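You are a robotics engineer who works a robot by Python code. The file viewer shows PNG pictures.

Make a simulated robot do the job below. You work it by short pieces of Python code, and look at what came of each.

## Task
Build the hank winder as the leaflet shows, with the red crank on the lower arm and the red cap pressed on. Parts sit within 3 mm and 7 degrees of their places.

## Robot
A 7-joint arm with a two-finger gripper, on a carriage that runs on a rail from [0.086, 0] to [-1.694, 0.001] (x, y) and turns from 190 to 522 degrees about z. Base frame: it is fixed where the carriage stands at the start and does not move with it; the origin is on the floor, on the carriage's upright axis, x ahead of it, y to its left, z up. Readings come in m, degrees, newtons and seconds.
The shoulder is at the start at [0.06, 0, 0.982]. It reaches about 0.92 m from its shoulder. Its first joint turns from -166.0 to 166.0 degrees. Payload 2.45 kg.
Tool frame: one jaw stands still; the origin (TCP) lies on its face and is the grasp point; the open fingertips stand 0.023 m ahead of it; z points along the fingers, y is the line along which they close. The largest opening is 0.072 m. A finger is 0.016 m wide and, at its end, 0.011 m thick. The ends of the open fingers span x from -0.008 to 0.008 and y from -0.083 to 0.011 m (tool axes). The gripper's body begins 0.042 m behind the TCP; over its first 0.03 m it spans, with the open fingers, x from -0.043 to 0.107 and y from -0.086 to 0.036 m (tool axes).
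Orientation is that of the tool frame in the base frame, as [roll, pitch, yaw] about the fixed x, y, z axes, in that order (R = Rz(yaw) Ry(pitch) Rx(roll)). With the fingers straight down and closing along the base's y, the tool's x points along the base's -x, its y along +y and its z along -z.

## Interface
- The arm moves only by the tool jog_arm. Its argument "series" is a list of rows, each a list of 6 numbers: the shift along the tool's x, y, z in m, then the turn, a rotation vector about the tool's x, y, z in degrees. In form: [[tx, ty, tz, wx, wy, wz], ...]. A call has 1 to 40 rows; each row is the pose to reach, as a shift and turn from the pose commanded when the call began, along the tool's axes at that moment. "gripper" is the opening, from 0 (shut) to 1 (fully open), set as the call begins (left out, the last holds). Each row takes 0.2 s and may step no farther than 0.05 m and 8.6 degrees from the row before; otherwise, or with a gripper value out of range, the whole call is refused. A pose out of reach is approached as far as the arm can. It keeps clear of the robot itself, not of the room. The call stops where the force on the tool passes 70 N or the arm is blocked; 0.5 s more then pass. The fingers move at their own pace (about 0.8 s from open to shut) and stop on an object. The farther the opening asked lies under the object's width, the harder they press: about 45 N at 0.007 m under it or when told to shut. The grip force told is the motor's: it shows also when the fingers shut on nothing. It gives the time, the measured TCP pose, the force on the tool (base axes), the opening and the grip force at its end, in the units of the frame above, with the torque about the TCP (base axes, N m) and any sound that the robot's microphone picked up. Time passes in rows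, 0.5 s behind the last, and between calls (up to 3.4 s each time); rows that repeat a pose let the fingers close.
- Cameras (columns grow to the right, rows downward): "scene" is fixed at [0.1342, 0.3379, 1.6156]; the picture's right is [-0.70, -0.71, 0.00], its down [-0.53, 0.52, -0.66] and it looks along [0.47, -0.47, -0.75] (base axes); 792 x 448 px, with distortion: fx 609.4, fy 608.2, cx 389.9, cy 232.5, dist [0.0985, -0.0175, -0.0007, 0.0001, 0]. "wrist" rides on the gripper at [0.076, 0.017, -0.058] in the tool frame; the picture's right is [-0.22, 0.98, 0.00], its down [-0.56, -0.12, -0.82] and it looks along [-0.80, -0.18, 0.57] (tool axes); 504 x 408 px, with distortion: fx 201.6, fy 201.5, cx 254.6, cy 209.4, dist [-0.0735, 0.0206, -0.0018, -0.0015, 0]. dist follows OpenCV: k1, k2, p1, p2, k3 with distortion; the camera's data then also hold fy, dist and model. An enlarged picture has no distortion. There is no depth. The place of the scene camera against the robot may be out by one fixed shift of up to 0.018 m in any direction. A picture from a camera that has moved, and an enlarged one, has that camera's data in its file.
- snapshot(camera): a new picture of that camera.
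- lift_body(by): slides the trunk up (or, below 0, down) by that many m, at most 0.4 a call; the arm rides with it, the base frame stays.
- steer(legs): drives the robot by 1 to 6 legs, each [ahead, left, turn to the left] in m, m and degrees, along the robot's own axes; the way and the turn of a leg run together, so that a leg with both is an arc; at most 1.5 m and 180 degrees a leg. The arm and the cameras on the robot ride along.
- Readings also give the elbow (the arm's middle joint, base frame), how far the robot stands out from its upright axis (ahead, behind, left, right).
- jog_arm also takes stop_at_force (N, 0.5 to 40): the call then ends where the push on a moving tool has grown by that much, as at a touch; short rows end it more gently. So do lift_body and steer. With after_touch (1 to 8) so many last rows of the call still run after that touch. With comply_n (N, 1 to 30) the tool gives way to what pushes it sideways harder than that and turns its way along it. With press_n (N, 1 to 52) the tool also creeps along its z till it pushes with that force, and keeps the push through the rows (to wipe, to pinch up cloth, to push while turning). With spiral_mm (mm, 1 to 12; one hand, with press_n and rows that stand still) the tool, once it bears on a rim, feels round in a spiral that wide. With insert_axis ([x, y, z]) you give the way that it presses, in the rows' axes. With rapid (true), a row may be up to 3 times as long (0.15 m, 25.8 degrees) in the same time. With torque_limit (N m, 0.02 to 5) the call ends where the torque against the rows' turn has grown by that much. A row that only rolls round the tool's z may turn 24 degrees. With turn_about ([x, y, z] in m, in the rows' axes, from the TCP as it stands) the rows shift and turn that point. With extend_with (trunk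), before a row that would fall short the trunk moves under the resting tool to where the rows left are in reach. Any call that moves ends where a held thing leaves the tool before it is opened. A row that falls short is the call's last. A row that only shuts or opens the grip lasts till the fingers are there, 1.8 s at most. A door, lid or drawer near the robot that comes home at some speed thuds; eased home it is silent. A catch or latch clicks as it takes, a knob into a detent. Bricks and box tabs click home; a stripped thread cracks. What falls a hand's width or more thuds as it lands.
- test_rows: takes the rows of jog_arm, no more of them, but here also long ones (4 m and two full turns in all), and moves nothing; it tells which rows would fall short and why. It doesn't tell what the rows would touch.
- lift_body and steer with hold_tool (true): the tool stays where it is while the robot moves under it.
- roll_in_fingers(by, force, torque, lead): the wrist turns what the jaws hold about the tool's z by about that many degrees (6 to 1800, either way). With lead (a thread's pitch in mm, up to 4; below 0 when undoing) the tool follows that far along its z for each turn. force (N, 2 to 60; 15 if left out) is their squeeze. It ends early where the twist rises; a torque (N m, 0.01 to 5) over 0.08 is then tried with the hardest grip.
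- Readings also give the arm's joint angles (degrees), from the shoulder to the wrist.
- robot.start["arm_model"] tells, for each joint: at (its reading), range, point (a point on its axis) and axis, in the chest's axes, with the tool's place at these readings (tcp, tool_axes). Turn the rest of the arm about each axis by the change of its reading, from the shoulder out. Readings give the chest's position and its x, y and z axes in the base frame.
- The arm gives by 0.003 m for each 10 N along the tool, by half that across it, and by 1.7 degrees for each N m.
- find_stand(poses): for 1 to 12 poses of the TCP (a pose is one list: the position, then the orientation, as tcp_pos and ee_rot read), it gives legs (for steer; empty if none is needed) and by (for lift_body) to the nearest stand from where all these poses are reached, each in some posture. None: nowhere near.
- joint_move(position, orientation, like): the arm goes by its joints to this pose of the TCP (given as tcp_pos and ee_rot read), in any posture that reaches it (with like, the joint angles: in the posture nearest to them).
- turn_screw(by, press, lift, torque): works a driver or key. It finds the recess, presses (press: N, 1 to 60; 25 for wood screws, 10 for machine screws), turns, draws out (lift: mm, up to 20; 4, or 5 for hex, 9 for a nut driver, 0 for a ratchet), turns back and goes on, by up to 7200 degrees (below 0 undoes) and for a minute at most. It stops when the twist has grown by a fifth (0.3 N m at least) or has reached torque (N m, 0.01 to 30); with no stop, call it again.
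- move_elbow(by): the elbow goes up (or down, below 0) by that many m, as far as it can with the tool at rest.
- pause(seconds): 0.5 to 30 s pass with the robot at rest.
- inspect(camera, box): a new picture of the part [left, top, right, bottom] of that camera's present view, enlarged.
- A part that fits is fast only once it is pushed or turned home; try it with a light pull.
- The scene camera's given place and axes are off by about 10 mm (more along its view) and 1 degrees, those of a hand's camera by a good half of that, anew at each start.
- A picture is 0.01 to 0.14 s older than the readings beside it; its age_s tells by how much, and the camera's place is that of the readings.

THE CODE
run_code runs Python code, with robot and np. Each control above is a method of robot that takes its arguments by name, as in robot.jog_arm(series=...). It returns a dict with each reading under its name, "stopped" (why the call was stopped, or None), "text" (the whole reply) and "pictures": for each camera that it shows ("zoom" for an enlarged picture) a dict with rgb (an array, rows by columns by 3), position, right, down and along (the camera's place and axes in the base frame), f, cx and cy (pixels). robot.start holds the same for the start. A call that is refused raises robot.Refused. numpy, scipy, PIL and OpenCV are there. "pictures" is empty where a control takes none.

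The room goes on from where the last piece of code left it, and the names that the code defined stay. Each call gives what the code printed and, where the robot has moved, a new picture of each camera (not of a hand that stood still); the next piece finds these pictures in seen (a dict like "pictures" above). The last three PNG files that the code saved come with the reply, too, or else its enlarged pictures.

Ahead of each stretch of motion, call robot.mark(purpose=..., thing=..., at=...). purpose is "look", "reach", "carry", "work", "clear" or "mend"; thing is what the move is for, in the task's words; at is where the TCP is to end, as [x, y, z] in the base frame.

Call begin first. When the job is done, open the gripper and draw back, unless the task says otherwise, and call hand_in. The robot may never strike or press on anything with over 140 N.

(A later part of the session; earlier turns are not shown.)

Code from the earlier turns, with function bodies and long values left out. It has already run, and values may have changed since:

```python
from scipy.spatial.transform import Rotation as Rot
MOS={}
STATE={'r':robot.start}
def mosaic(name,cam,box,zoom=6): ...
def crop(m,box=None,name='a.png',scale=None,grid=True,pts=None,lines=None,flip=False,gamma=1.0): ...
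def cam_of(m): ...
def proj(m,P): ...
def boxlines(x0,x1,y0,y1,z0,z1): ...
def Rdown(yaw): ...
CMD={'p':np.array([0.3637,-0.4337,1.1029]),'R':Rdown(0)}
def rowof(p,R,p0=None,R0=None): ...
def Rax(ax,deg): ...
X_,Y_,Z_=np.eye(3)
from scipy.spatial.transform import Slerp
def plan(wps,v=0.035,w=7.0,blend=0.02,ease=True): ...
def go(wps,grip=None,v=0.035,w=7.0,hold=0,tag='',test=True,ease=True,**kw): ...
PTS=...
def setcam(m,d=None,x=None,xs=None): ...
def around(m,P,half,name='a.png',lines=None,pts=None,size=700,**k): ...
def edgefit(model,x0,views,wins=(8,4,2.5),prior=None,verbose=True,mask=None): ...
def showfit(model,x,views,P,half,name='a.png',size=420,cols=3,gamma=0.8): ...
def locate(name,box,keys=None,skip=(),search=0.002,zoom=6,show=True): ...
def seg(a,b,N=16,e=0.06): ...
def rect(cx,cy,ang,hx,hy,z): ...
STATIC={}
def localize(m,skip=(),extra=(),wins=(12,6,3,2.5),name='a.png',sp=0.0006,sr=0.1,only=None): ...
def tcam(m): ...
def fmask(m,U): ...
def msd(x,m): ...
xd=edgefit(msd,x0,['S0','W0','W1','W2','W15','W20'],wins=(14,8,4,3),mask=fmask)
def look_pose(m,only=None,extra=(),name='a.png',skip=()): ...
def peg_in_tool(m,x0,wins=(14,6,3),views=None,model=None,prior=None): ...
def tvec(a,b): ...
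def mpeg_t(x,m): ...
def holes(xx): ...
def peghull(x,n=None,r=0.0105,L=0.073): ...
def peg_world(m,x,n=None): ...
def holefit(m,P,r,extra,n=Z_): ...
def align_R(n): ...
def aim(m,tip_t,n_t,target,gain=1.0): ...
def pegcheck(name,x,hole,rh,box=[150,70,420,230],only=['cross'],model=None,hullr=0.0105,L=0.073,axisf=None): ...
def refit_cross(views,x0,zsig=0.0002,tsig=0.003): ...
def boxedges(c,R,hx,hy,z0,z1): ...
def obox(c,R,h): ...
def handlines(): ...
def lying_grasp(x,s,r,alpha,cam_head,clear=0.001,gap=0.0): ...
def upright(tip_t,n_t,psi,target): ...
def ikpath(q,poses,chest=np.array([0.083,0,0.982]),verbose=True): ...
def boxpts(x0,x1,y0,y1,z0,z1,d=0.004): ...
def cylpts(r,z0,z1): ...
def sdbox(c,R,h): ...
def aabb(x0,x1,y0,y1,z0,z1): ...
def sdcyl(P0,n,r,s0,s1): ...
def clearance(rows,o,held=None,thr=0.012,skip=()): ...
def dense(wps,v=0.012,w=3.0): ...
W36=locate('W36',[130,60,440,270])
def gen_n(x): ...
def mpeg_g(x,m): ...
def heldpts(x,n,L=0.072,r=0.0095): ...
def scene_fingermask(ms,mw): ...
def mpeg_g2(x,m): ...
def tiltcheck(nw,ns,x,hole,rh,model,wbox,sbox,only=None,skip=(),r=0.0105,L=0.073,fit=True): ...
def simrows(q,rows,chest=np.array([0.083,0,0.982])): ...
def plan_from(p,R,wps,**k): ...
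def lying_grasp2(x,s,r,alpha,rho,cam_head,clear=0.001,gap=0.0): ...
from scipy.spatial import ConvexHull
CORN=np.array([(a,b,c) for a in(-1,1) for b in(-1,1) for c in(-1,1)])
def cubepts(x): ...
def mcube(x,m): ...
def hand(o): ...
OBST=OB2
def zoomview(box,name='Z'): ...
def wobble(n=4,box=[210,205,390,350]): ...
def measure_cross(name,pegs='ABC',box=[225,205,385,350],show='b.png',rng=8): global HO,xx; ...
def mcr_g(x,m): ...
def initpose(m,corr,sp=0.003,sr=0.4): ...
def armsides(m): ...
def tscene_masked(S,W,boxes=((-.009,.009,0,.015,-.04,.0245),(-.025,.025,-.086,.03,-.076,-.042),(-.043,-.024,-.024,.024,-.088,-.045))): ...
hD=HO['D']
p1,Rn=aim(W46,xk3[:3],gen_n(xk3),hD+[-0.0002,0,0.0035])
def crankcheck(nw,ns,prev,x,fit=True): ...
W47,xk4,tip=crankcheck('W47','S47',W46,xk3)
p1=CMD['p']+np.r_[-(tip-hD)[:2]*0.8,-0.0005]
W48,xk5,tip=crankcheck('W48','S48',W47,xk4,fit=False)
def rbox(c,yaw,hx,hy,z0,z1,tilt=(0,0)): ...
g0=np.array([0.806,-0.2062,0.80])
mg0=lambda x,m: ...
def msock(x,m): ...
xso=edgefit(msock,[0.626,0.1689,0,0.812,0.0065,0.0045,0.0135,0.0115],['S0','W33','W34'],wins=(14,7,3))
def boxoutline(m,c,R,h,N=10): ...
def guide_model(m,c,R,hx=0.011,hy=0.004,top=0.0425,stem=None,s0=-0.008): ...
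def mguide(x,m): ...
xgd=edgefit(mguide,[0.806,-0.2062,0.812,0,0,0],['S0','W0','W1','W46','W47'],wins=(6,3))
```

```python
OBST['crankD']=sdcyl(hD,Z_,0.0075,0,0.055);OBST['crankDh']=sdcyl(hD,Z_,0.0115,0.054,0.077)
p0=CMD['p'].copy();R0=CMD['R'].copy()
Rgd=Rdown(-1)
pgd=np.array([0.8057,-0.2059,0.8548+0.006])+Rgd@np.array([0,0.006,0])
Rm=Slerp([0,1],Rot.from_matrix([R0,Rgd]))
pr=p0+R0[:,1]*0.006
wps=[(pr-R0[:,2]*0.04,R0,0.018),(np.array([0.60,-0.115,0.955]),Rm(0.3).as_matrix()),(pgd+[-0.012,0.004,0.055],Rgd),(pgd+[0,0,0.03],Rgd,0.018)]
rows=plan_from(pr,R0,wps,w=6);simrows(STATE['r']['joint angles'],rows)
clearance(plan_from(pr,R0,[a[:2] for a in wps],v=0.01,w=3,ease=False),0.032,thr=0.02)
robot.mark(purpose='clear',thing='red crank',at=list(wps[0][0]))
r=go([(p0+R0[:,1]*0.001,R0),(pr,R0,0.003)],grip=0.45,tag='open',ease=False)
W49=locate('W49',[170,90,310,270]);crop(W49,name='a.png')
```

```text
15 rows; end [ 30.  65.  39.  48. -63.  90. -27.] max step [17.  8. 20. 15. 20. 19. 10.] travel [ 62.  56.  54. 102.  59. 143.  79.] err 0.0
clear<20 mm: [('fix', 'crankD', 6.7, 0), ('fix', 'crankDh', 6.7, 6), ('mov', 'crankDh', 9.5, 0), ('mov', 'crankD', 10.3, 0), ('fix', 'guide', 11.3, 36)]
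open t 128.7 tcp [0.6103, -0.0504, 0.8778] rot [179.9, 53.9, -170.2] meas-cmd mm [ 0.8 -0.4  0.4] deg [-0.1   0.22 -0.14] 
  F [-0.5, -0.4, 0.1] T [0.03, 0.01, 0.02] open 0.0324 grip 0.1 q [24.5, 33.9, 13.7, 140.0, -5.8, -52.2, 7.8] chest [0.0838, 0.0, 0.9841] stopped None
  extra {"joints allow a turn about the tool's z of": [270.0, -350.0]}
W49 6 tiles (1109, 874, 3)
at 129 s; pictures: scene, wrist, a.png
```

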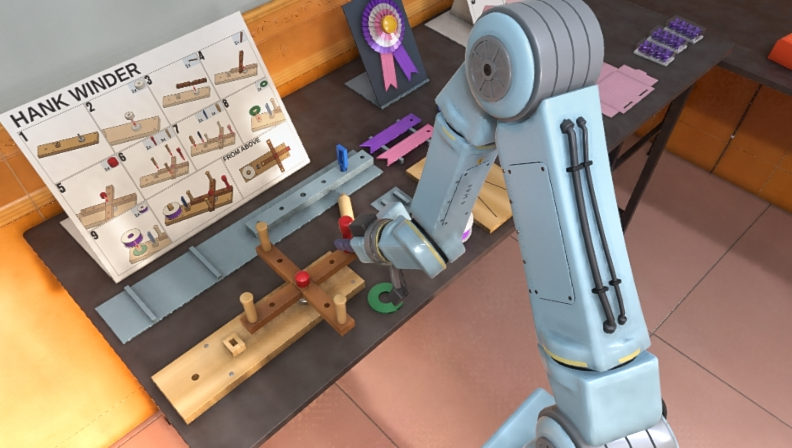

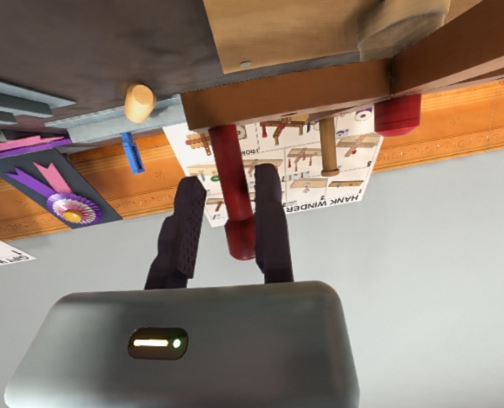

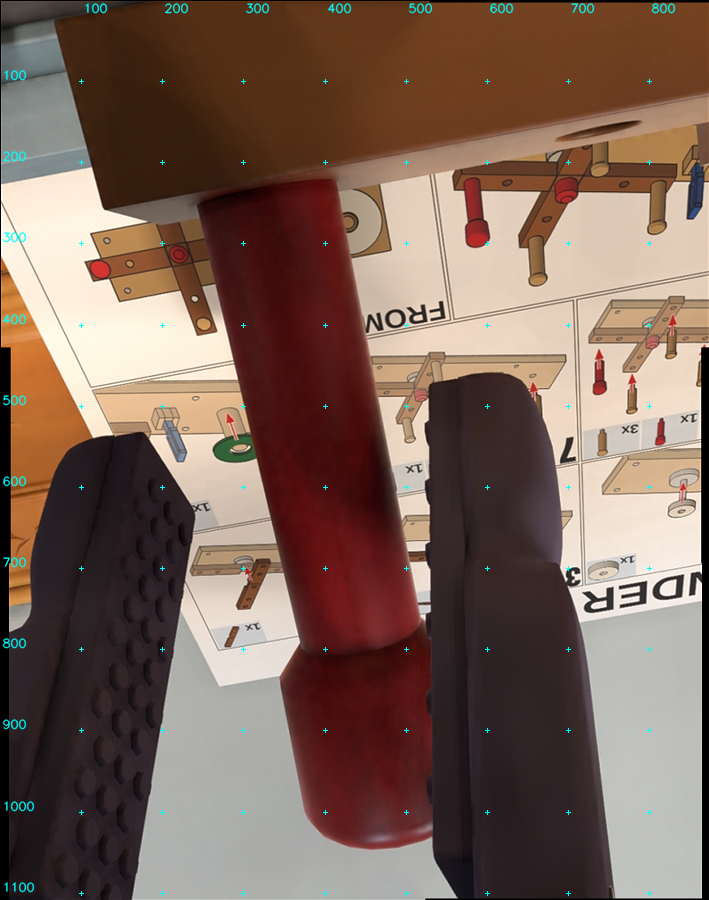

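```python
import io,contextlib
def quiet(f,*a,**k):
    with contextlib.redirect_stdout(io.StringIO()): return f(*a,**k)
res=[]
for ym in(-0.075,-0.10,-0.125):
    for psi in(-15,-8,0,8):
        Rmid=Rax(Z_,psi)@Rax(Y_,-30)@Rdown(0)
        w=[(pr-R0[:,2]*0.04,R0,0.018),(np.array([0.615,ym,0.965]),Rmid),(pgd+[-0.012,0.004,0.06],Rgd,0.028),(pgd+[0,0,0.03],Rgd,0.018)]
        qs=quiet(simrows,STATE['r']['joint angles'],plan(w,w=5));d=np.abs(np.diff(qs,axis=0));res.append((d.sum(),d.max(),ym,psi,w))
res.sort(key=lambda t:t[0]);print([(round(a),round(b),c,d) for a,b,c,d,_ in res])
wps=res[0][4];simrows(STATE['r']['joint angles'],plan(wps,w=5));clearance(dense(wps),0.032,thr=0.025)
```

```text
[(406, 13, -0.1, -8), (415, 13, -0.125, -15), (417, 13, -0.075, -8), (425, 13, -0.125, -8), (432, 13, -0.075, 0), (442, 13, -0.1, -15), (460, 13, -0.1, 0), (474, 13, -0.075, -15), (490, 13, -0.125, 0), (494, 14, -0.075, 8), (527, 16, -0.1, 8), (557, 18, -0.125, 8)]
19 rows; end [ 22.  62.  15.  48. -38.  85. -34.] max step [ 3.  7.  3. 13.  4. 13.  7.] travel [ 17.  58.  11. 102.  32. 138.  48.] err 0.0
clear<25 mm: [('fix', 'crankDh', 1.3, 6), ('fix', 'crankD', 6.7, 0), ('mov', 'crankDh', 9.5, 1), ('mov', 'crankD', 10.3, 0), ('fix', 'guide', 11.3, 33), ('mov', 'guide', 23.6, 33)]
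at 129 s; pictures: none, as the robot has not moved
```

```python
Rmid=Rax(Z_,-8)@Rax(Y_,-30)@Rdown(0)
wps=[(pr-R0[:,2]*0.042,R0,0.018),(np.array([0.585,-0.068,0.945]),Rax(Z_,1)@Rax(Y_,-43)@Rdown(0)),(np.array([0.62,-0.10,0.965]),Rmid),(pgd+[-0.012,0.004,0.06],Rgd,0.028),(pgd+[0,0,0.03],Rgd,0.018)]
simrows(STATE['r']['joint angles'],plan(wps,w=5));clearance(dense(wps,0.005,2),0.032,thr=0.025)
```

```text
19 rows; end [ 22.  62.  13.  48. -36.  84. -35.] max step [ 2.  7.  2. 13.  4. 13.  7.] travel [ 17.  60.  10. 102.  31. 138.  47.] err 0.0
clear<25 mm: [('fix', 'crankDh', 6.1, 0), ('fix', 'crankD', 6.7, 0), ('mov', 'crankDh', 8.9, 0), ('mov', 'crankD', 10.3, 0), ('fix', 'guide', 11.3, 74), ('mov', 'guide', 23.6, 74)]
at 129 s; pictures: none, as the robot has not moved
```

```python
robot.mark(purpose='reach',thing='blue guide',at=list(pgd))
r=go(wps,w=5,hold=1,tag='hover guide')
W50=locate('W50',[110,40,430,240])
STATIC['rackedge']=lambda m:[seg([0.79,-0.27,0.7999],[0.79,0.01,0.7999],30)]
STATIC.pop('rackedge')
PTS['rack3']=PTS['rack2']+[0,0.05,0]
localize(W50,only=['rack0','rack2','rack4','rack5','spindle'],wins=(25,12,6,3),sp=0.0015,sr=0.2)
```

```text
hover guide t 133.0 tcp [0.8057, -0.1998, 0.8925] rot [-179.9, -0.1, 178.8] meas-cmd mm [-0.1  0.1  1.7] deg [-0.1  0.1 -0.2] 
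  F [0.5, -0.5, -0.8] T [0.04, -0.01, 0.0] open 0.0324 grip 0.0 q [22.0, 61.5, 14.1, 48.8, -37.5, 84.2, -33.9] chest [0.0839, -0.0004, 0.9825] stopped None
  extra {"joints allow a turn about the tool's z of": [280.0, -140.0]}
W50 20 tiles (1288, 2053, 3)
x mm [-1.01  0.58 -0.83 -0.4   1.41  0.49] +- [0.48 0.47 0.26 4.38 5.04 2.56] [('W50', 32, 0.62)]
W50 tool [ 0.8044 -0.1993  0.8913] vis-cmd mm [-1.39  0.64  0.47] deg [-0.1   0.18 -0.2 ]
at 133 s; pictures: scene, wrist, a.png
```

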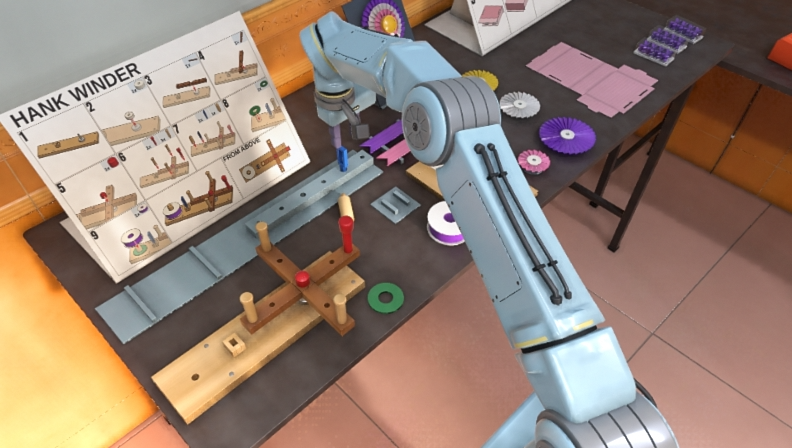

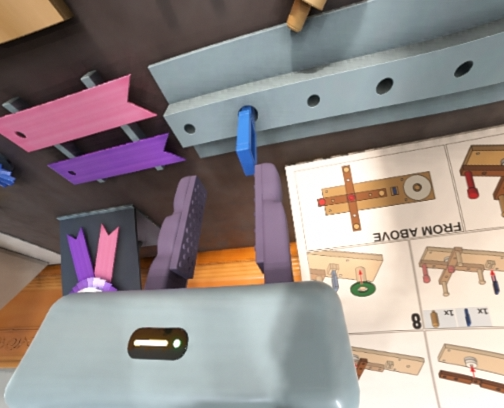

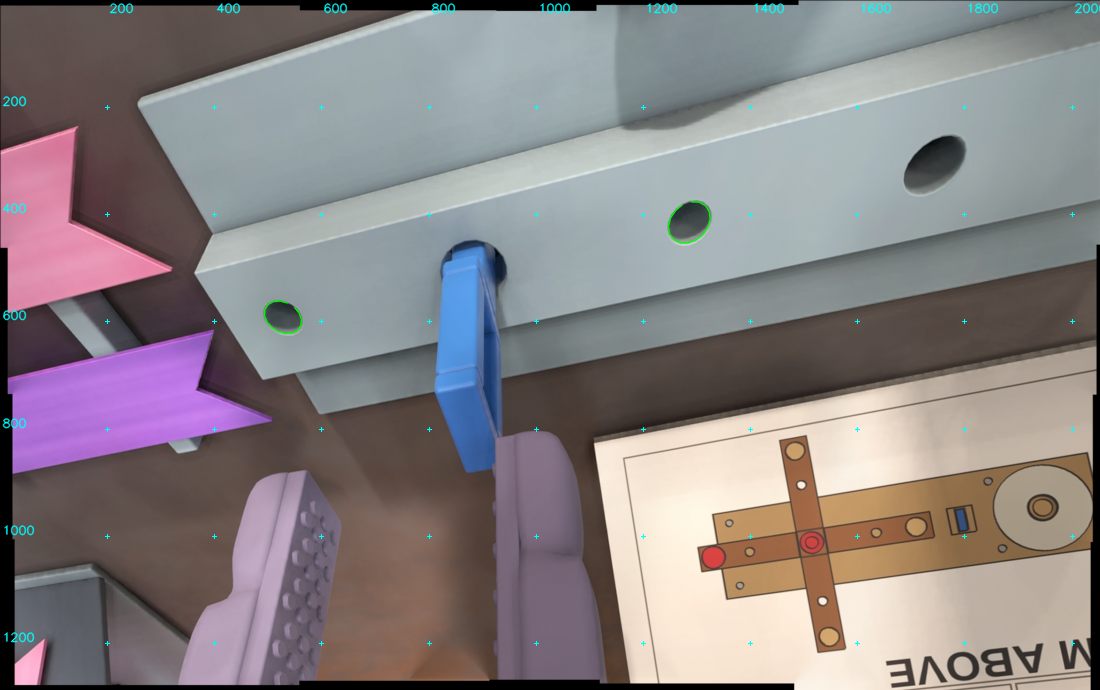

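```python
def clearkeys(*vs):
    for m in vs:
        m=MOS[m] if isinstance(m,str) else m
        for k in [k for k in m if isinstance(k,tuple)]: m.pop(k)
def boxoutline(m,c,R,h,N=10):
    P=c+(CORN*h)@R.T;key=('bo',)
    if key not in m: m[key]=ConvexHull(proj(m,P)).vertices
    hv=m[key];return [seg(P[hv[i]],P[hv[(i+1)%len(hv)]],N,0.15) for i in range(len(hv))]
VG=['S0','W0','W1','W46','W47','W50'];clearkeys(*VG)
f=lambda x,m:guide_model(m,x[:3],Rot.from_euler('ZYX',x[3:6]).as_matrix(),x[6],x[7],x[8])
xg9=edgefit(f,[0.806,-0.206,0.8125,0,0,0,0.011,0.004,0.0425],VG,wins=(8,4,3),mask=fmask);print(np.degrees(xg9[3:6]))
showfit(f,xg9,['S0','W50','W46'],g0+[0,0,0.028],0.038,size=420)
OFF=W50['tp']-CMD['p']
Rgd=Rdown(np.degrees(xg9[3]))
pgd=np.r_[xg9[:2],0.8548+0.005]+Rgd@np.array([0,0.0058,0])
r=go([(pgd-OFF+[0,0,0.024],Rgd),(pgd-OFF,Rgd)],grip=0.24,tag='down',stop_at_force=3)
W51=locate('W51',[150,80,400,260]);W51['d']=W50['d'].copy()
localize(W51,only=['rack0','rack2','rack4'],wins=(20,10,5,3),sp=0.0015,sr=0.2,name='b.png')
print('guide top in tool',(np.r_[xg9[:2],0.8548]-W51['tp'])@W51['tR']*1e3)
```

```text
x mm [ 805.82 -205.89  812.52    2.38    0.4     1.33   10.67    3.71   42.46] +- [0.09 0.04 0.08 4.8  3.68 1.82 0.07 0.04 0.1 ] [('S0', 72, 0.15), ('W0', 71, 0.43), ('W1', 68, 0.53), ('W46', 72, 0.25), ('W47', 72, 0.73), ('W50', 58, 0.31)]
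[0.1363 0.0229 0.0765]
down t 134.8 tcp [0.8057, -0.1994, 0.8607] rot [-180.0, -0.1, -179.8] meas-cmd mm [-1.5  1.3  1.4] deg [-0.    0.1   0.06] 
  F [0.3, 0.0, -0.4] T [0.03, -0.02, 0.01] open 0.0178 grip 0.0 q [22.1, 63.6, 14.4, 49.8, -36.8, 80.4, -33.3] chest [0.0839, -0.0004, 0.9825] stopped None
  extra {"joints allow a turn about the tool's z of": [250.0, -140.0]}
W51 12 tiles (1142, 1581, 3)
x mm [-1.22  0.26 -0.59 -0.16  1.29 -0.58] +- [0.33 0.32 0.19 4.07 5.01 2.88] [('W51', 32, 0.42)]
W51 tool [ 0.8051 -0.1988  0.8598] vis-cmd mm [-2.13  1.97  0.48] deg [-0.03  0.22 -0.03]
guide top in tool [-0.7562 -7.1283  5.0144]
at 135 s; pictures: scene, wrist, a.png, b.png
```

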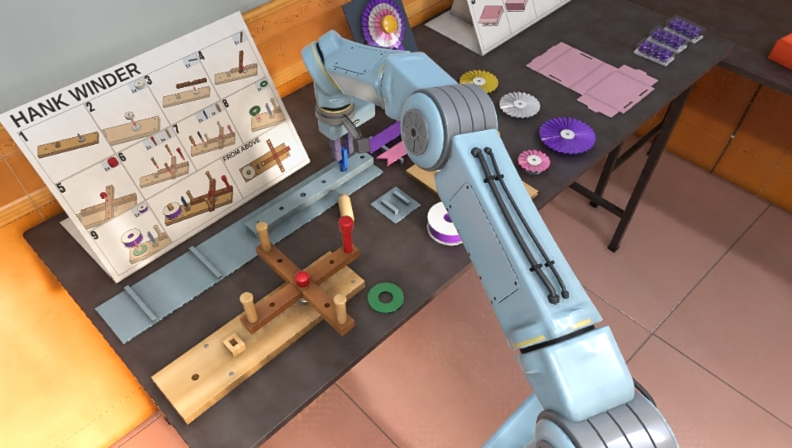

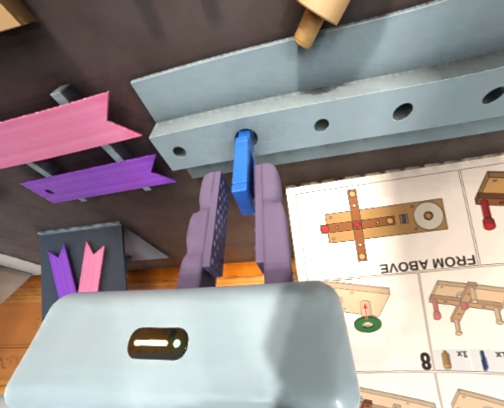

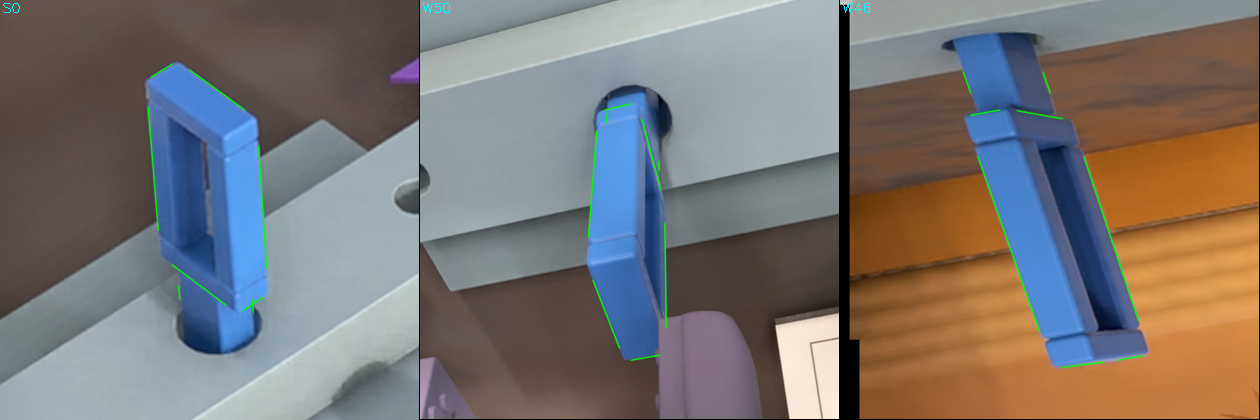

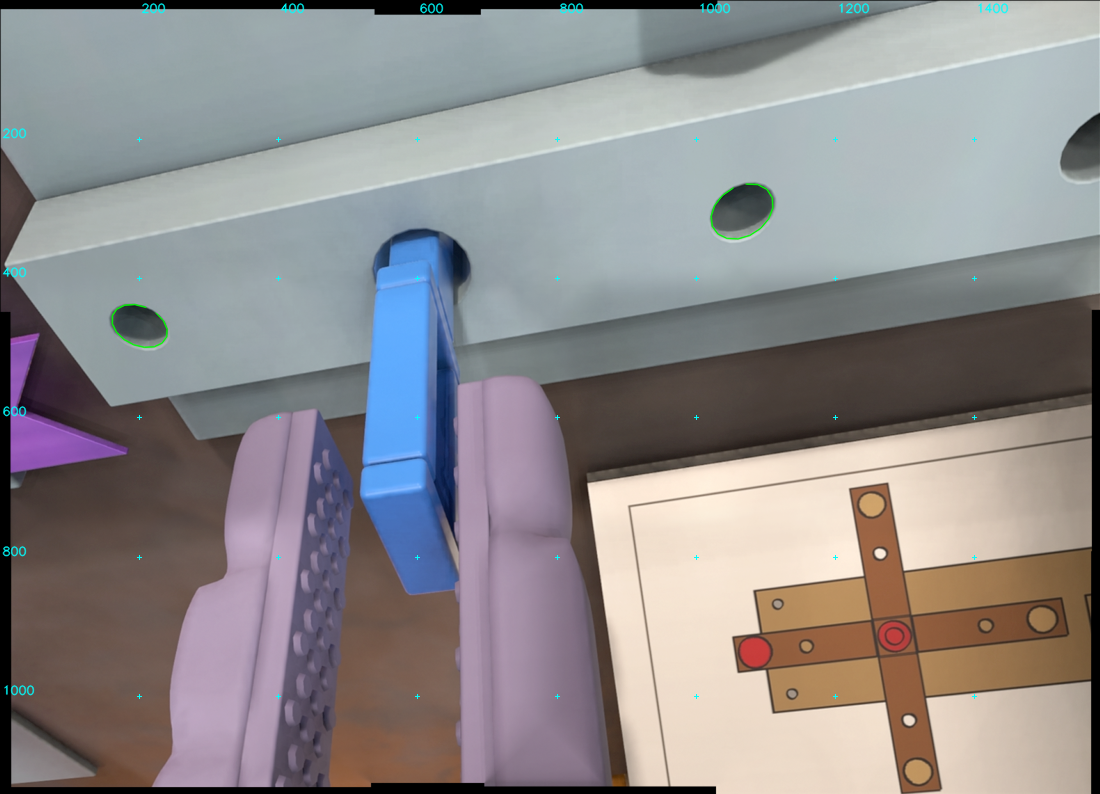

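```python
crop(W51,[500,560,720,880],name='a.png',scale=2.6)
Wq=W36;print(Wq['rgb'].shape)
S51=mosaic('S51','scene',[280,115,412,189]);setcam(S51);crop(S51,[280,100,500,380],name='b.png',scale=3)
```

```text
(1357, 1983, 3)
S51 1 tiles (448, 795, 3)
Traceback (most recent call last):
  File "code104", line 4, in <module>
    S51=mosaic('S51','scene',[280,115,412,189]);setcam(S51);crop(S51,[280,100,500,380],name='b.png',scale=3)
                                                            ~~~~^^^^^^^^^^^^^^^^^^^^^^^^^^^^^^^^^^^^^^^^^^^^
  File "code8", line 47, in crop
    im=cv2.warpAffine(src,M,(int((r_-l)*scale),int((b-t)*scale)),flags=cv2.INTER_CUBIC)
cv2.error: OpenCV(4.12.0) /io/opencv/modules/imgproc/src/imgwarp.cpp:2729: error: (-215:Assertion failed) (M0.type() == CV_32F || M0.type() == CV_64F) && M0.rows == 2 && M0.cols == 3 in function 'warpAffine'
at 135 s; pictures: a.png
```

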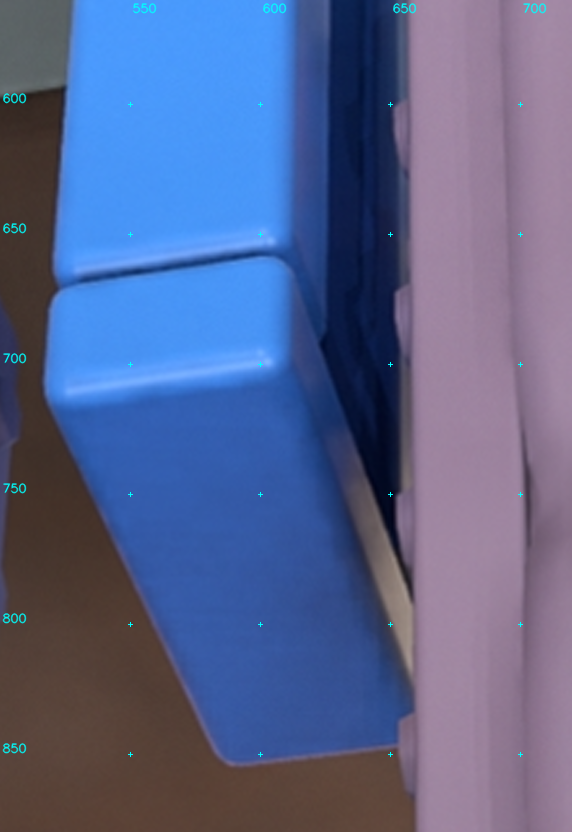

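```python
r=go([(CMD['p']+Rgd@np.array([-0.0006,-0.0026,0]),Rgd)],grip=0.17,tag='narrow',ease=False)
r=go([(CMD['p'],Rgd)],grip=0.0,hold=1,tag='grip',ease=False)
assert 0.004<r['opening']<0.009
OBST.pop('guide')
gt=np.array([0,-0.004,0.005+0.0425])  # frame underside in the tool
Rs0=Rdown(0)
ph=np.r_[xso[:2],0.8122+0.030+0.007]-Rs0@gt
p0=CMD['p'].copy()
wps=[(p0+[0,0,0.035],Rgd,0.015),(p0+[-0.005,0.04,0.075],Rs0),(np.array([0.775,0.06,0.955]),Rs0),(np.array([0.70,0.165,0.955]),Rs0),(ph+[0.01,0.004,0.035],Rs0,0.03),(ph+[0,0,0.012],Rs0,0.018),(ph,Rs0,0.01)]
held=gt+np.vstack([boxpts(-.011,.011,-.004,.004,-.0425,0),boxpts(-.006,.006,-.004,.004,0,.03)])
clearance(dense(wps)[4:],0.008,held=held,thr=0.025)
print(robot.test_rows(series=[rowof(*a) for a in plan(wps)])['text'])
```

```text
narrow t 135.4 tcp [0.8063, -0.203, 0.8605] rot [-180.0, -0.1, -179.9] meas-cmd mm [-1.5  0.3  1.2] deg [-0.    0.1  -0.04] 
  F [0.0, 0.2, 0.1] T [-0.04, -0.01, 0.0] open 0.0125 grip 0.2 q [22.2, 64.0, 14.3, 49.0, -37.0, 81.0, -33.9] chest [0.0839, -0.0004, 0.9825] stopped None
  extra {"joints allow a turn about the tool's z of": [250.0, -140.0]}
grip t 136.4 tcp [0.8063, -0.203, 0.8605] rot [-180.0, -0.1, -179.9] meas-cmd mm [-1.5  0.3  1.2] deg [-0.    0.1  -0.04] 
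  F [-0.3, 1.0, -0.1] T [0.03, 0.04, 0.02] open 0.008 grip 44.8 q [22.2, 64.0, 14.3, 49.0, -36.9, 81.0, -33.9] chest [0.0839, -0.0004, 0.9825] stopped None
  extra {'mean force': [-0.05, -0.13, 0.26], "joints allow a turn about the tool's z of": [250.0, -140.0]}
clear<25 mm: [('held', 'socket', 4.2, 42), ('mov', 'pegB', 9.1, 42), ('held', 'low', 21.5, 42), ('held', 'base', 22.9, 42)]
every row is in reach
at 136 s; pictures: scene, wrist
```

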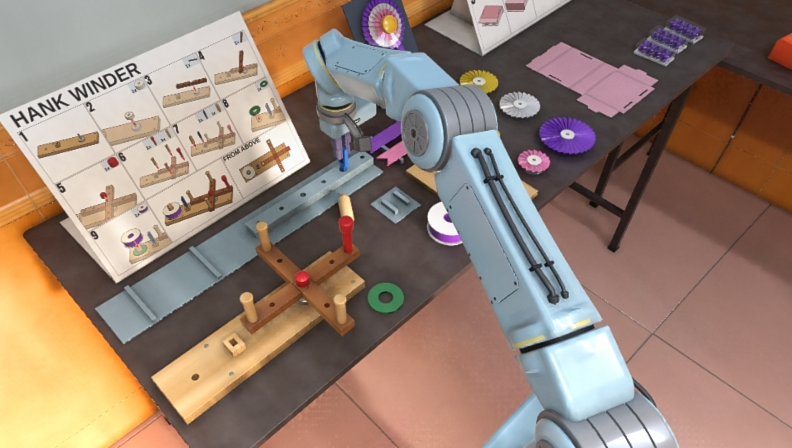

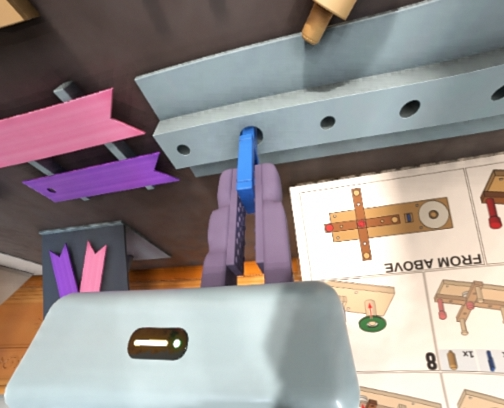

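```python
wps[-1]=(ph+[0,0,0.002],Rs0,0.01)
robot.mark(purpose='carry',thing='blue guide',at=list(ph-[0,0,0.023]))
r=go(wps,hold=1,tag='hover socket')
W52=locate('W52',[100,30,440,240])
S52=mosaic('S52','scene',[170,290,302,375]);setcam(S52)
STATIC['socket']=lambda m:msock(xso,m)
ghull=gt+np.vstack(boxlines(-.013,.013,-.006,.006,-.045,.034))
localize(W52,extra=[ghull],only=['base','sph','screwC','screwD','socket','cross'],wins=(25,12,6,3),sp=0.0015,sr=0.2)
crop(S52,name='b.png')
```

```text
hover socket t 141.0 tcp [0.6263, 0.174, 0.8988] rot [-180.0, -0.1, -179.8] meas-cmd mm [ 0.3 -0.   0.1] deg [-0.   0.1  0.2] 
  F [0.6, 0.2, 0.5] T [-0.01, -0.02, 0.01] open 0.008 grip 44.9 q [-7.4, 36.3, 17.7, 102.1, -28.4, 51.4, 19.0] chest [0.0839, -0.0004, 0.9827] stopped None
  extra {"joints allow a turn about the tool's z of": [280.0, -210.0]}
W52 20 tiles (1353, 2182, 3)
S52 2 tiles (509, 797, 3)
x mm [-0.34  0.26  0.19 -4.37  4.19 -1.67] +- [0.13 0.1  0.08 0.75 1.37 0.57] [('W52', 227, 0.92)]
W52 tool [0.625  0.1742 0.899 ] vis-cmd mm [-1.04  0.23  0.26] deg [-0.2   0.43  0.08]
at 141 s; pictures: scene, wrist, a.png, b.png
```

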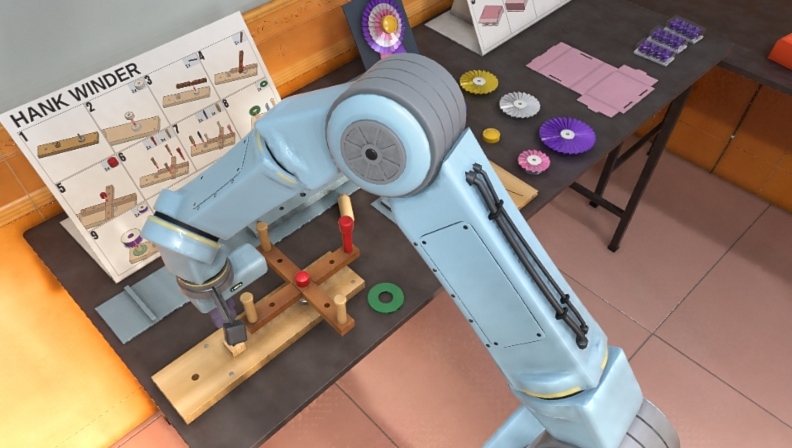

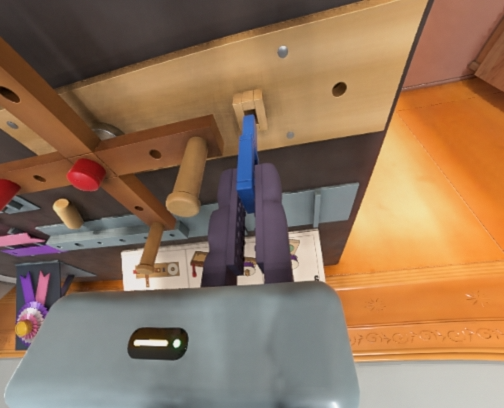

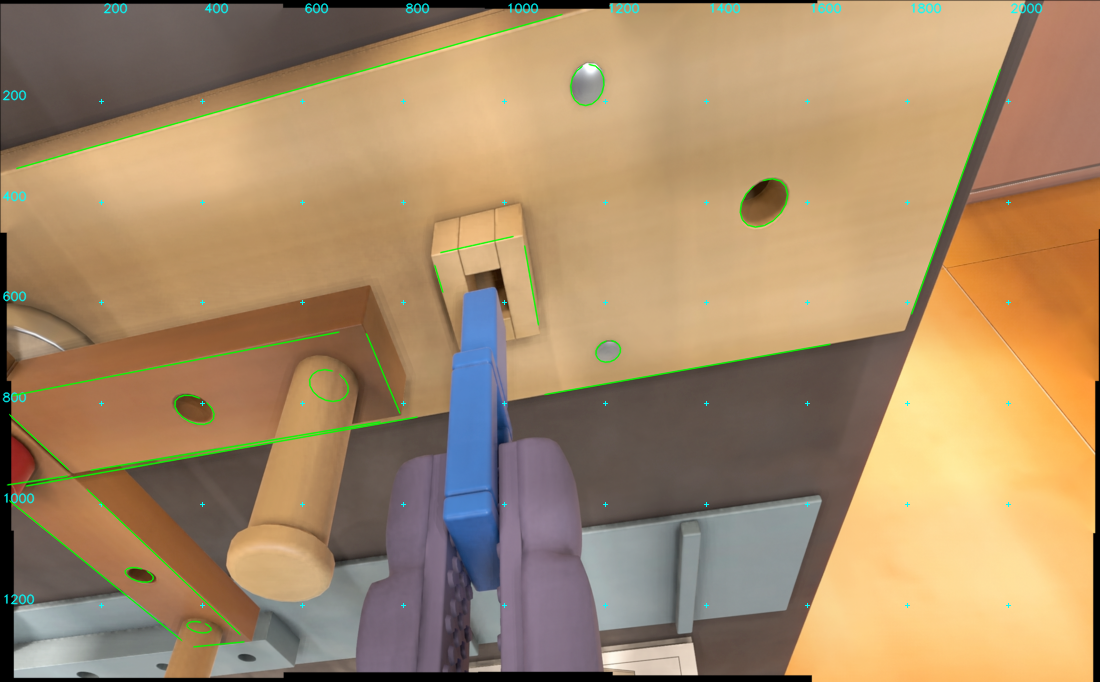

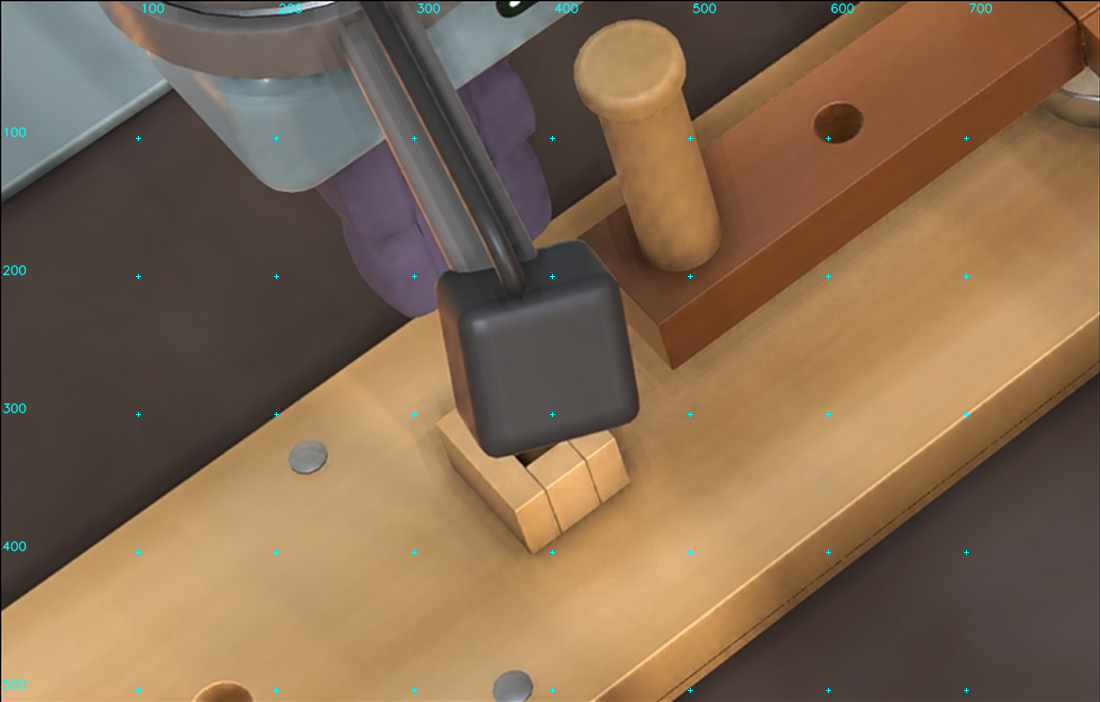

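```python
localize(W52,extra=[ghull],only=['base','sph','screwC','screwD','socket'],wins=(8,4,3),sp=0.0015,sr=0.2,name=None)
def gframe(x): return x[:3],Rot.from_euler('ZYX',x[3:6]).as_matrix()@np.diag([1.,-1,-1])
def mg_t(x,m):
    c,R=gframe(x);L=x[6];P=lambda a,b,h:c+R@[a,b,h]
    hx,hy,top=0.0108,0.0038,0.0425
    # tool +x is R[:,0]; the camera is on the +x, +y side, above.  R[:,1] is tool -y
    return [seg(P(hx,hy,0.001),P(hx,hy,top-0.001),16),seg(P(hx,hy,top),P(-hx,hy,top),10,0.12),seg(P(-hx,hy,top),P(-hx,-hy,top),6,0.25),
            seg(P(0.0059,hy,-L),P(0.0059,-hy,-L),8,0.2),seg(P(0.0059,hy,-L),P(0.0059,hy,-0.010),8,0.1),seg(P(0.0059,-hy,-L),P(-0.0059,-hy,-L),8,0.15),seg(P(-0.0059,-hy,-L),P(-0.0059,-hy,-0.008),8,0.1),
            seg(P(hx,hy,0.0002),P(hx,-hy,0.0002),8,0.2)]
T52=tcam(W52);T52['M']=np.ones(W52['rgb'].shape[:2],np.uint8)
x0=np.array([-0.0004,-0.0042,0.0478,0,0,0,0.030])
xgt=edgefit(mg_t,x0,[T52],wins=(10,5,3),mask=fmask,prior=lambda x:np.r_[x[3]/0.004,x[4]/0.004,x[5]/0.004,(x[6]-0.030)/0.001])
showfit(mg_t,xgt,[T52],xgt[:3],0.05,size=900)
c,R=gframe(xgt);bt=c-R[:,2]*xgt[6];print('stem bottom - socket',(W52['tp']+W52['tR']@bt-np.r_[xso[:2],xso[3]])*1e3,Rot.from_matrix(W52['tR']@R).as_euler('ZYX',degrees=True))
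```

```text
x mm [-0.99 -0.12 -0.55 -0.05 -4.5  -0.43] +- [0.2  0.15 0.19 1.42 2.43 0.67] [('W52', 118, 0.41)]
W52 tool [0.6243 0.1739 0.8982] vis-cmd mm [-1.69 -0.14 -0.48] deg [ 0.05 -0.07  0.15]
x mm [-0.09 -4.43 47.72  2.05  0.87 -2.3  29.49] +- [0.17 0.06 0.22 3.62 4.96 1.54 0.33] [('W52', 70, 0.17)]
stem bottom - socket [-1.5152 -0.4303  8.8542] [-179.967     0.0215   -0.1837]
at 141 s; pictures: a.png
```

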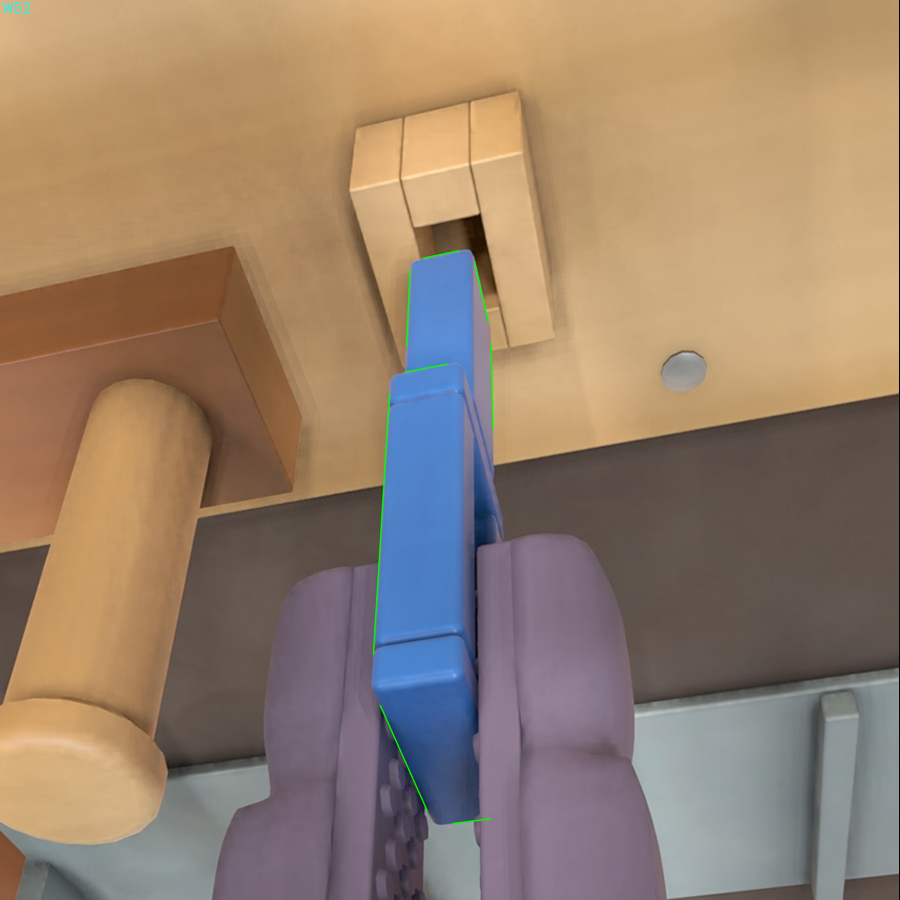

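```python
SOCK=np.r_[xso[:2],xso[3]];xgt[6]=0.0297;c,R=gframe(xgt);bt=c-R[:,2]*xgt[6]
e=W52['tp']+W52['tR']@bt-SOCK
p1=CMD['p']+np.r_[-e[:2]*0.9,-0.003]
r=go([(p1,Rs0,0.003),(np.r_[p1[:2],CMD['p'][2]-e[2]+0.0013],Rs0,0.003)],tag='near',stop_at_force=3)
def gcheck(name,prev):
    W=locate(name,[160,30,400,190]);W['d']=prev['d'].copy()
    localize(W,extra=[gt+np.vstack(boxlines(-.012,.012,-.005,.005,-.045,0.001)),gt+np.vstack(boxlines(-.007,.007,-.005,.005,0,.031))],only=['base','sph','screwC','screwD','socket'],wins=(20,10,5,3),sp=0.0015,sr=0.15,name=None)
    e=W['tp']+W['tR']@bt-SOCK;print('stem bottom - socket',e*1e3,Rot.from_matrix(W['tR']@R).as_euler('ZYX',degrees=True))
    around(W,SOCK,0.02,'b.png',size=600,lines=msock(xso,W)[:4])
    return W,e
W53,e=gcheck('W53',W52)
```

```text
near t 142.3 tcp [0.6275, 0.1751, 0.8913] rot [-180.0, -0.1, -179.8] meas-cmd mm [ 0.1  0.7 -0.1] deg [-0.   0.1  0.2] 
  F [-0.1, 0.0, -0.3] T [0.01, 0.01, -0.02] open 0.008 grip 44.9 q [-7.8, 37.2, 17.4, 101.9, -28.5, 50.4, 19.6] chest [0.0838, -0.0004, 0.9827] stopped None
  extra {"joints allow a turn about the tool's z of": [280.0, -210.0]}
W53 12 tiles (1032, 1549, 3)
x mm [-0.99  0.07 -0.35 -0.83 -2.21 -0.79] +- [0.14 0.16 0.15 1.73 1.77 0.98] [('W53', 113, 0.34)]
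W53 tool [0.6267 0.1759 0.8904] vis-cmd mm [-0.73  1.47 -0.99] deg [-0.02  0.    0.1 ]
stem bottom - socket [0.7086 1.4692 0.7939] [179.9872  -0.0526  -0.1077]
at 142 s; pictures: scene, wrist, b.png
```

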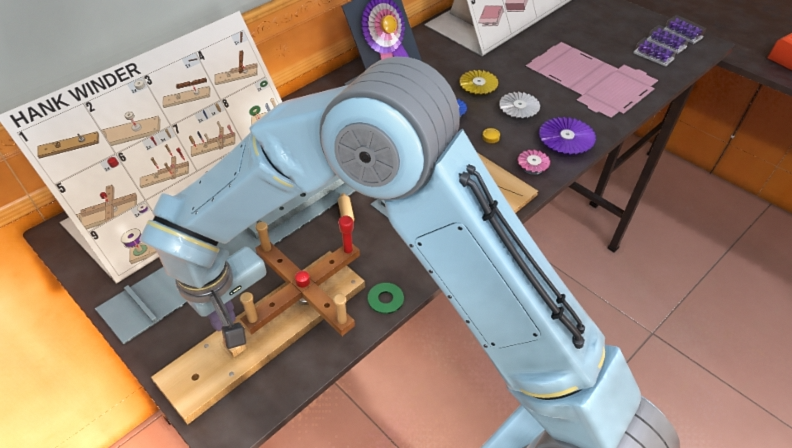

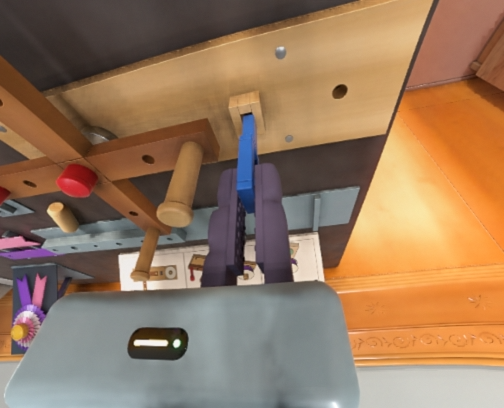

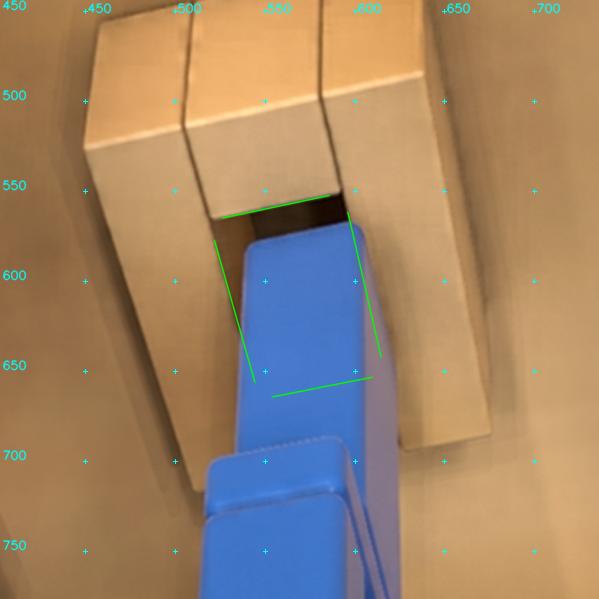

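```python
r=go([(CMD['p']+np.r_[-e[:2]*0.75,0],Rs0)],tag='nudge',ease=False,hold=1)
W54,e=gcheck('W54',W53)
```

```text
nudge t 142.7 tcp [0.627, 0.173, 0.8909] rot [-180.0, -0.1, -179.9] meas-cmd mm [ 0.1 -0.3 -0.5] deg [-0.   0.1  0.1] 
  F [0.3, -0.1, 0.0] T [-0.03, -0.01, 0.01] open 0.008 grip 45.3 q [-7.5, 37.1, 17.4, 102.2, -28.4, 50.2, 19.5] chest [0.0839, -0.0005, 0.9827] stopped None
  extra {"joints allow a turn about the tool's z of": [280.0, -210.0]}
W54 12 tiles (1032, 1549, 3)
x mm [-0.9   0.51  0.13  0.18 -4.05 -0.65] +- [0.16 0.16 0.17 1.75 2.06 0.9 ] [('W54', 110, 0.37)]
W54 tool [0.6257 0.174  0.8906] vis-cmd mm [-1.15  0.73 -0.8 ] deg [ 0.06 -0.12  0.11]
stem bottom - socket [-0.075  -0.2689  0.9823] [179.9908   0.0732  -0.1888]
at 143 s; pictures: scene, wrist, b.png
```

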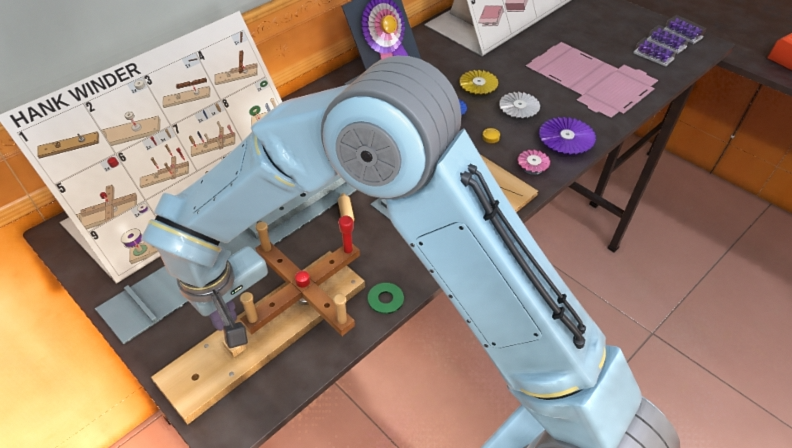

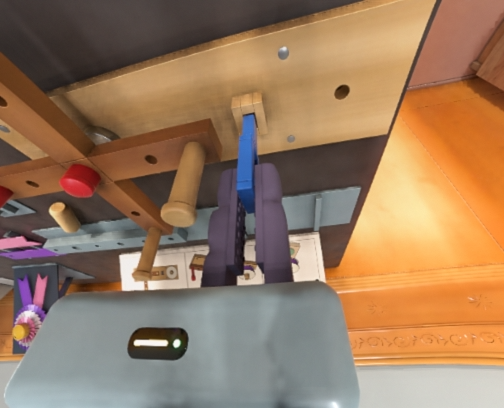

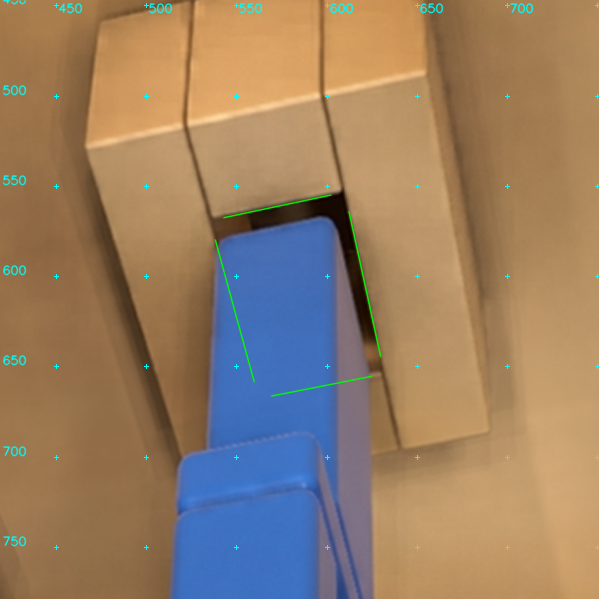

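```python
import inspect as _ins
robot.mark(purpose='carry',thing='blue guide',at=[0.6269,0.1733,0.8744])
r=go([(CMD['p']+np.array([0,0,-0.0175]),Rs0,0.004)],stop_at_force=4,tag='guide in')
W55,e=gcheck('W55',W54)
```

```text
guide in t 144.2 tcp [0.6266, 0.1737, 0.8741] rot [179.9, -0.1, -179.9] meas-cmd mm [-0.3  0.4  0.2] deg [0.1 0.1 0.1] 
  F [0.4, 0.1, 2.4] T [0.04, 0.01, 0.02] open 0.008 grip 44.7 q [-8.0, 38.7, 16.8, 102.8, -28.3, 47.6, 20.8] chest [0.0837, -0.0004, 0.9827] stopped None
  extra {"joints allow a turn about the tool's z of": [280.0, -220.0]}
W55 12 tiles (1032, 1549, 3)
x mm [-0.5  -0.52 -0.59  0.46 -2.83 -0.22] +- [0.14 0.17 0.19 2.35 2.1  0.99] [('W55', 90, 0.38)]
W55 tool [0.6259 0.1739 0.8738] vis-cmd mm [-0.97  0.57 -0.08] deg [ 0.1  -0.04  0.07]
stem bottom - socket [ -0.0063  -0.3717 -15.8032] [179.9522  -0.0091  -0.2319]
at 144 s; pictures: scene, wrist, b.png
```

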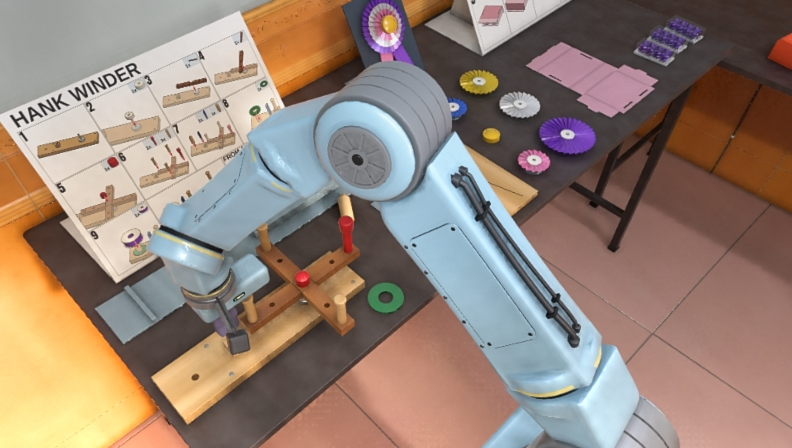

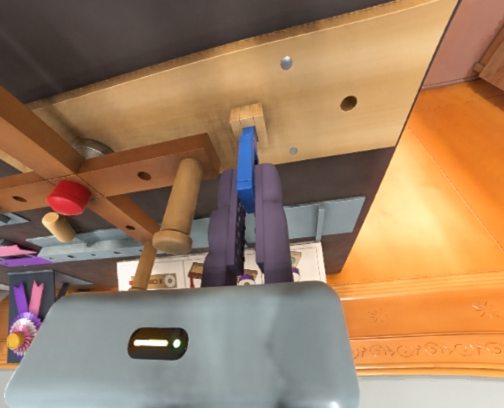

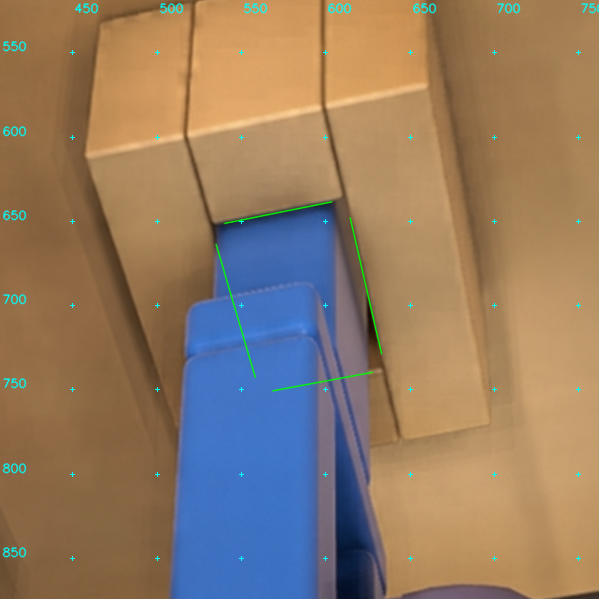

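```python
OBST['guideS']=aabb(0.614,0.638,0.164,0.174,0.80,0.869)
ps,Rsg,tips,ns=lying_grasp2(xd,0.040,0.0115,10,8,True,gap=0.001,clear=0.001)
print(ps,Rot.from_matrix(Rsg).as_euler('xyz',degrees=True),tips,ns)
```

```text
(q, poses, chest=array([0.083, 0.   , 0.982]), verbose=True)
[ 0.7345 -0.13    0.8059] [-171.8783    9.9003  148.447 ] [-0.0394 -0.0115  0.0255] [ 0.9844 -0.     -0.1762]
at 144 s; pictures: none, as the robot has not moved
```

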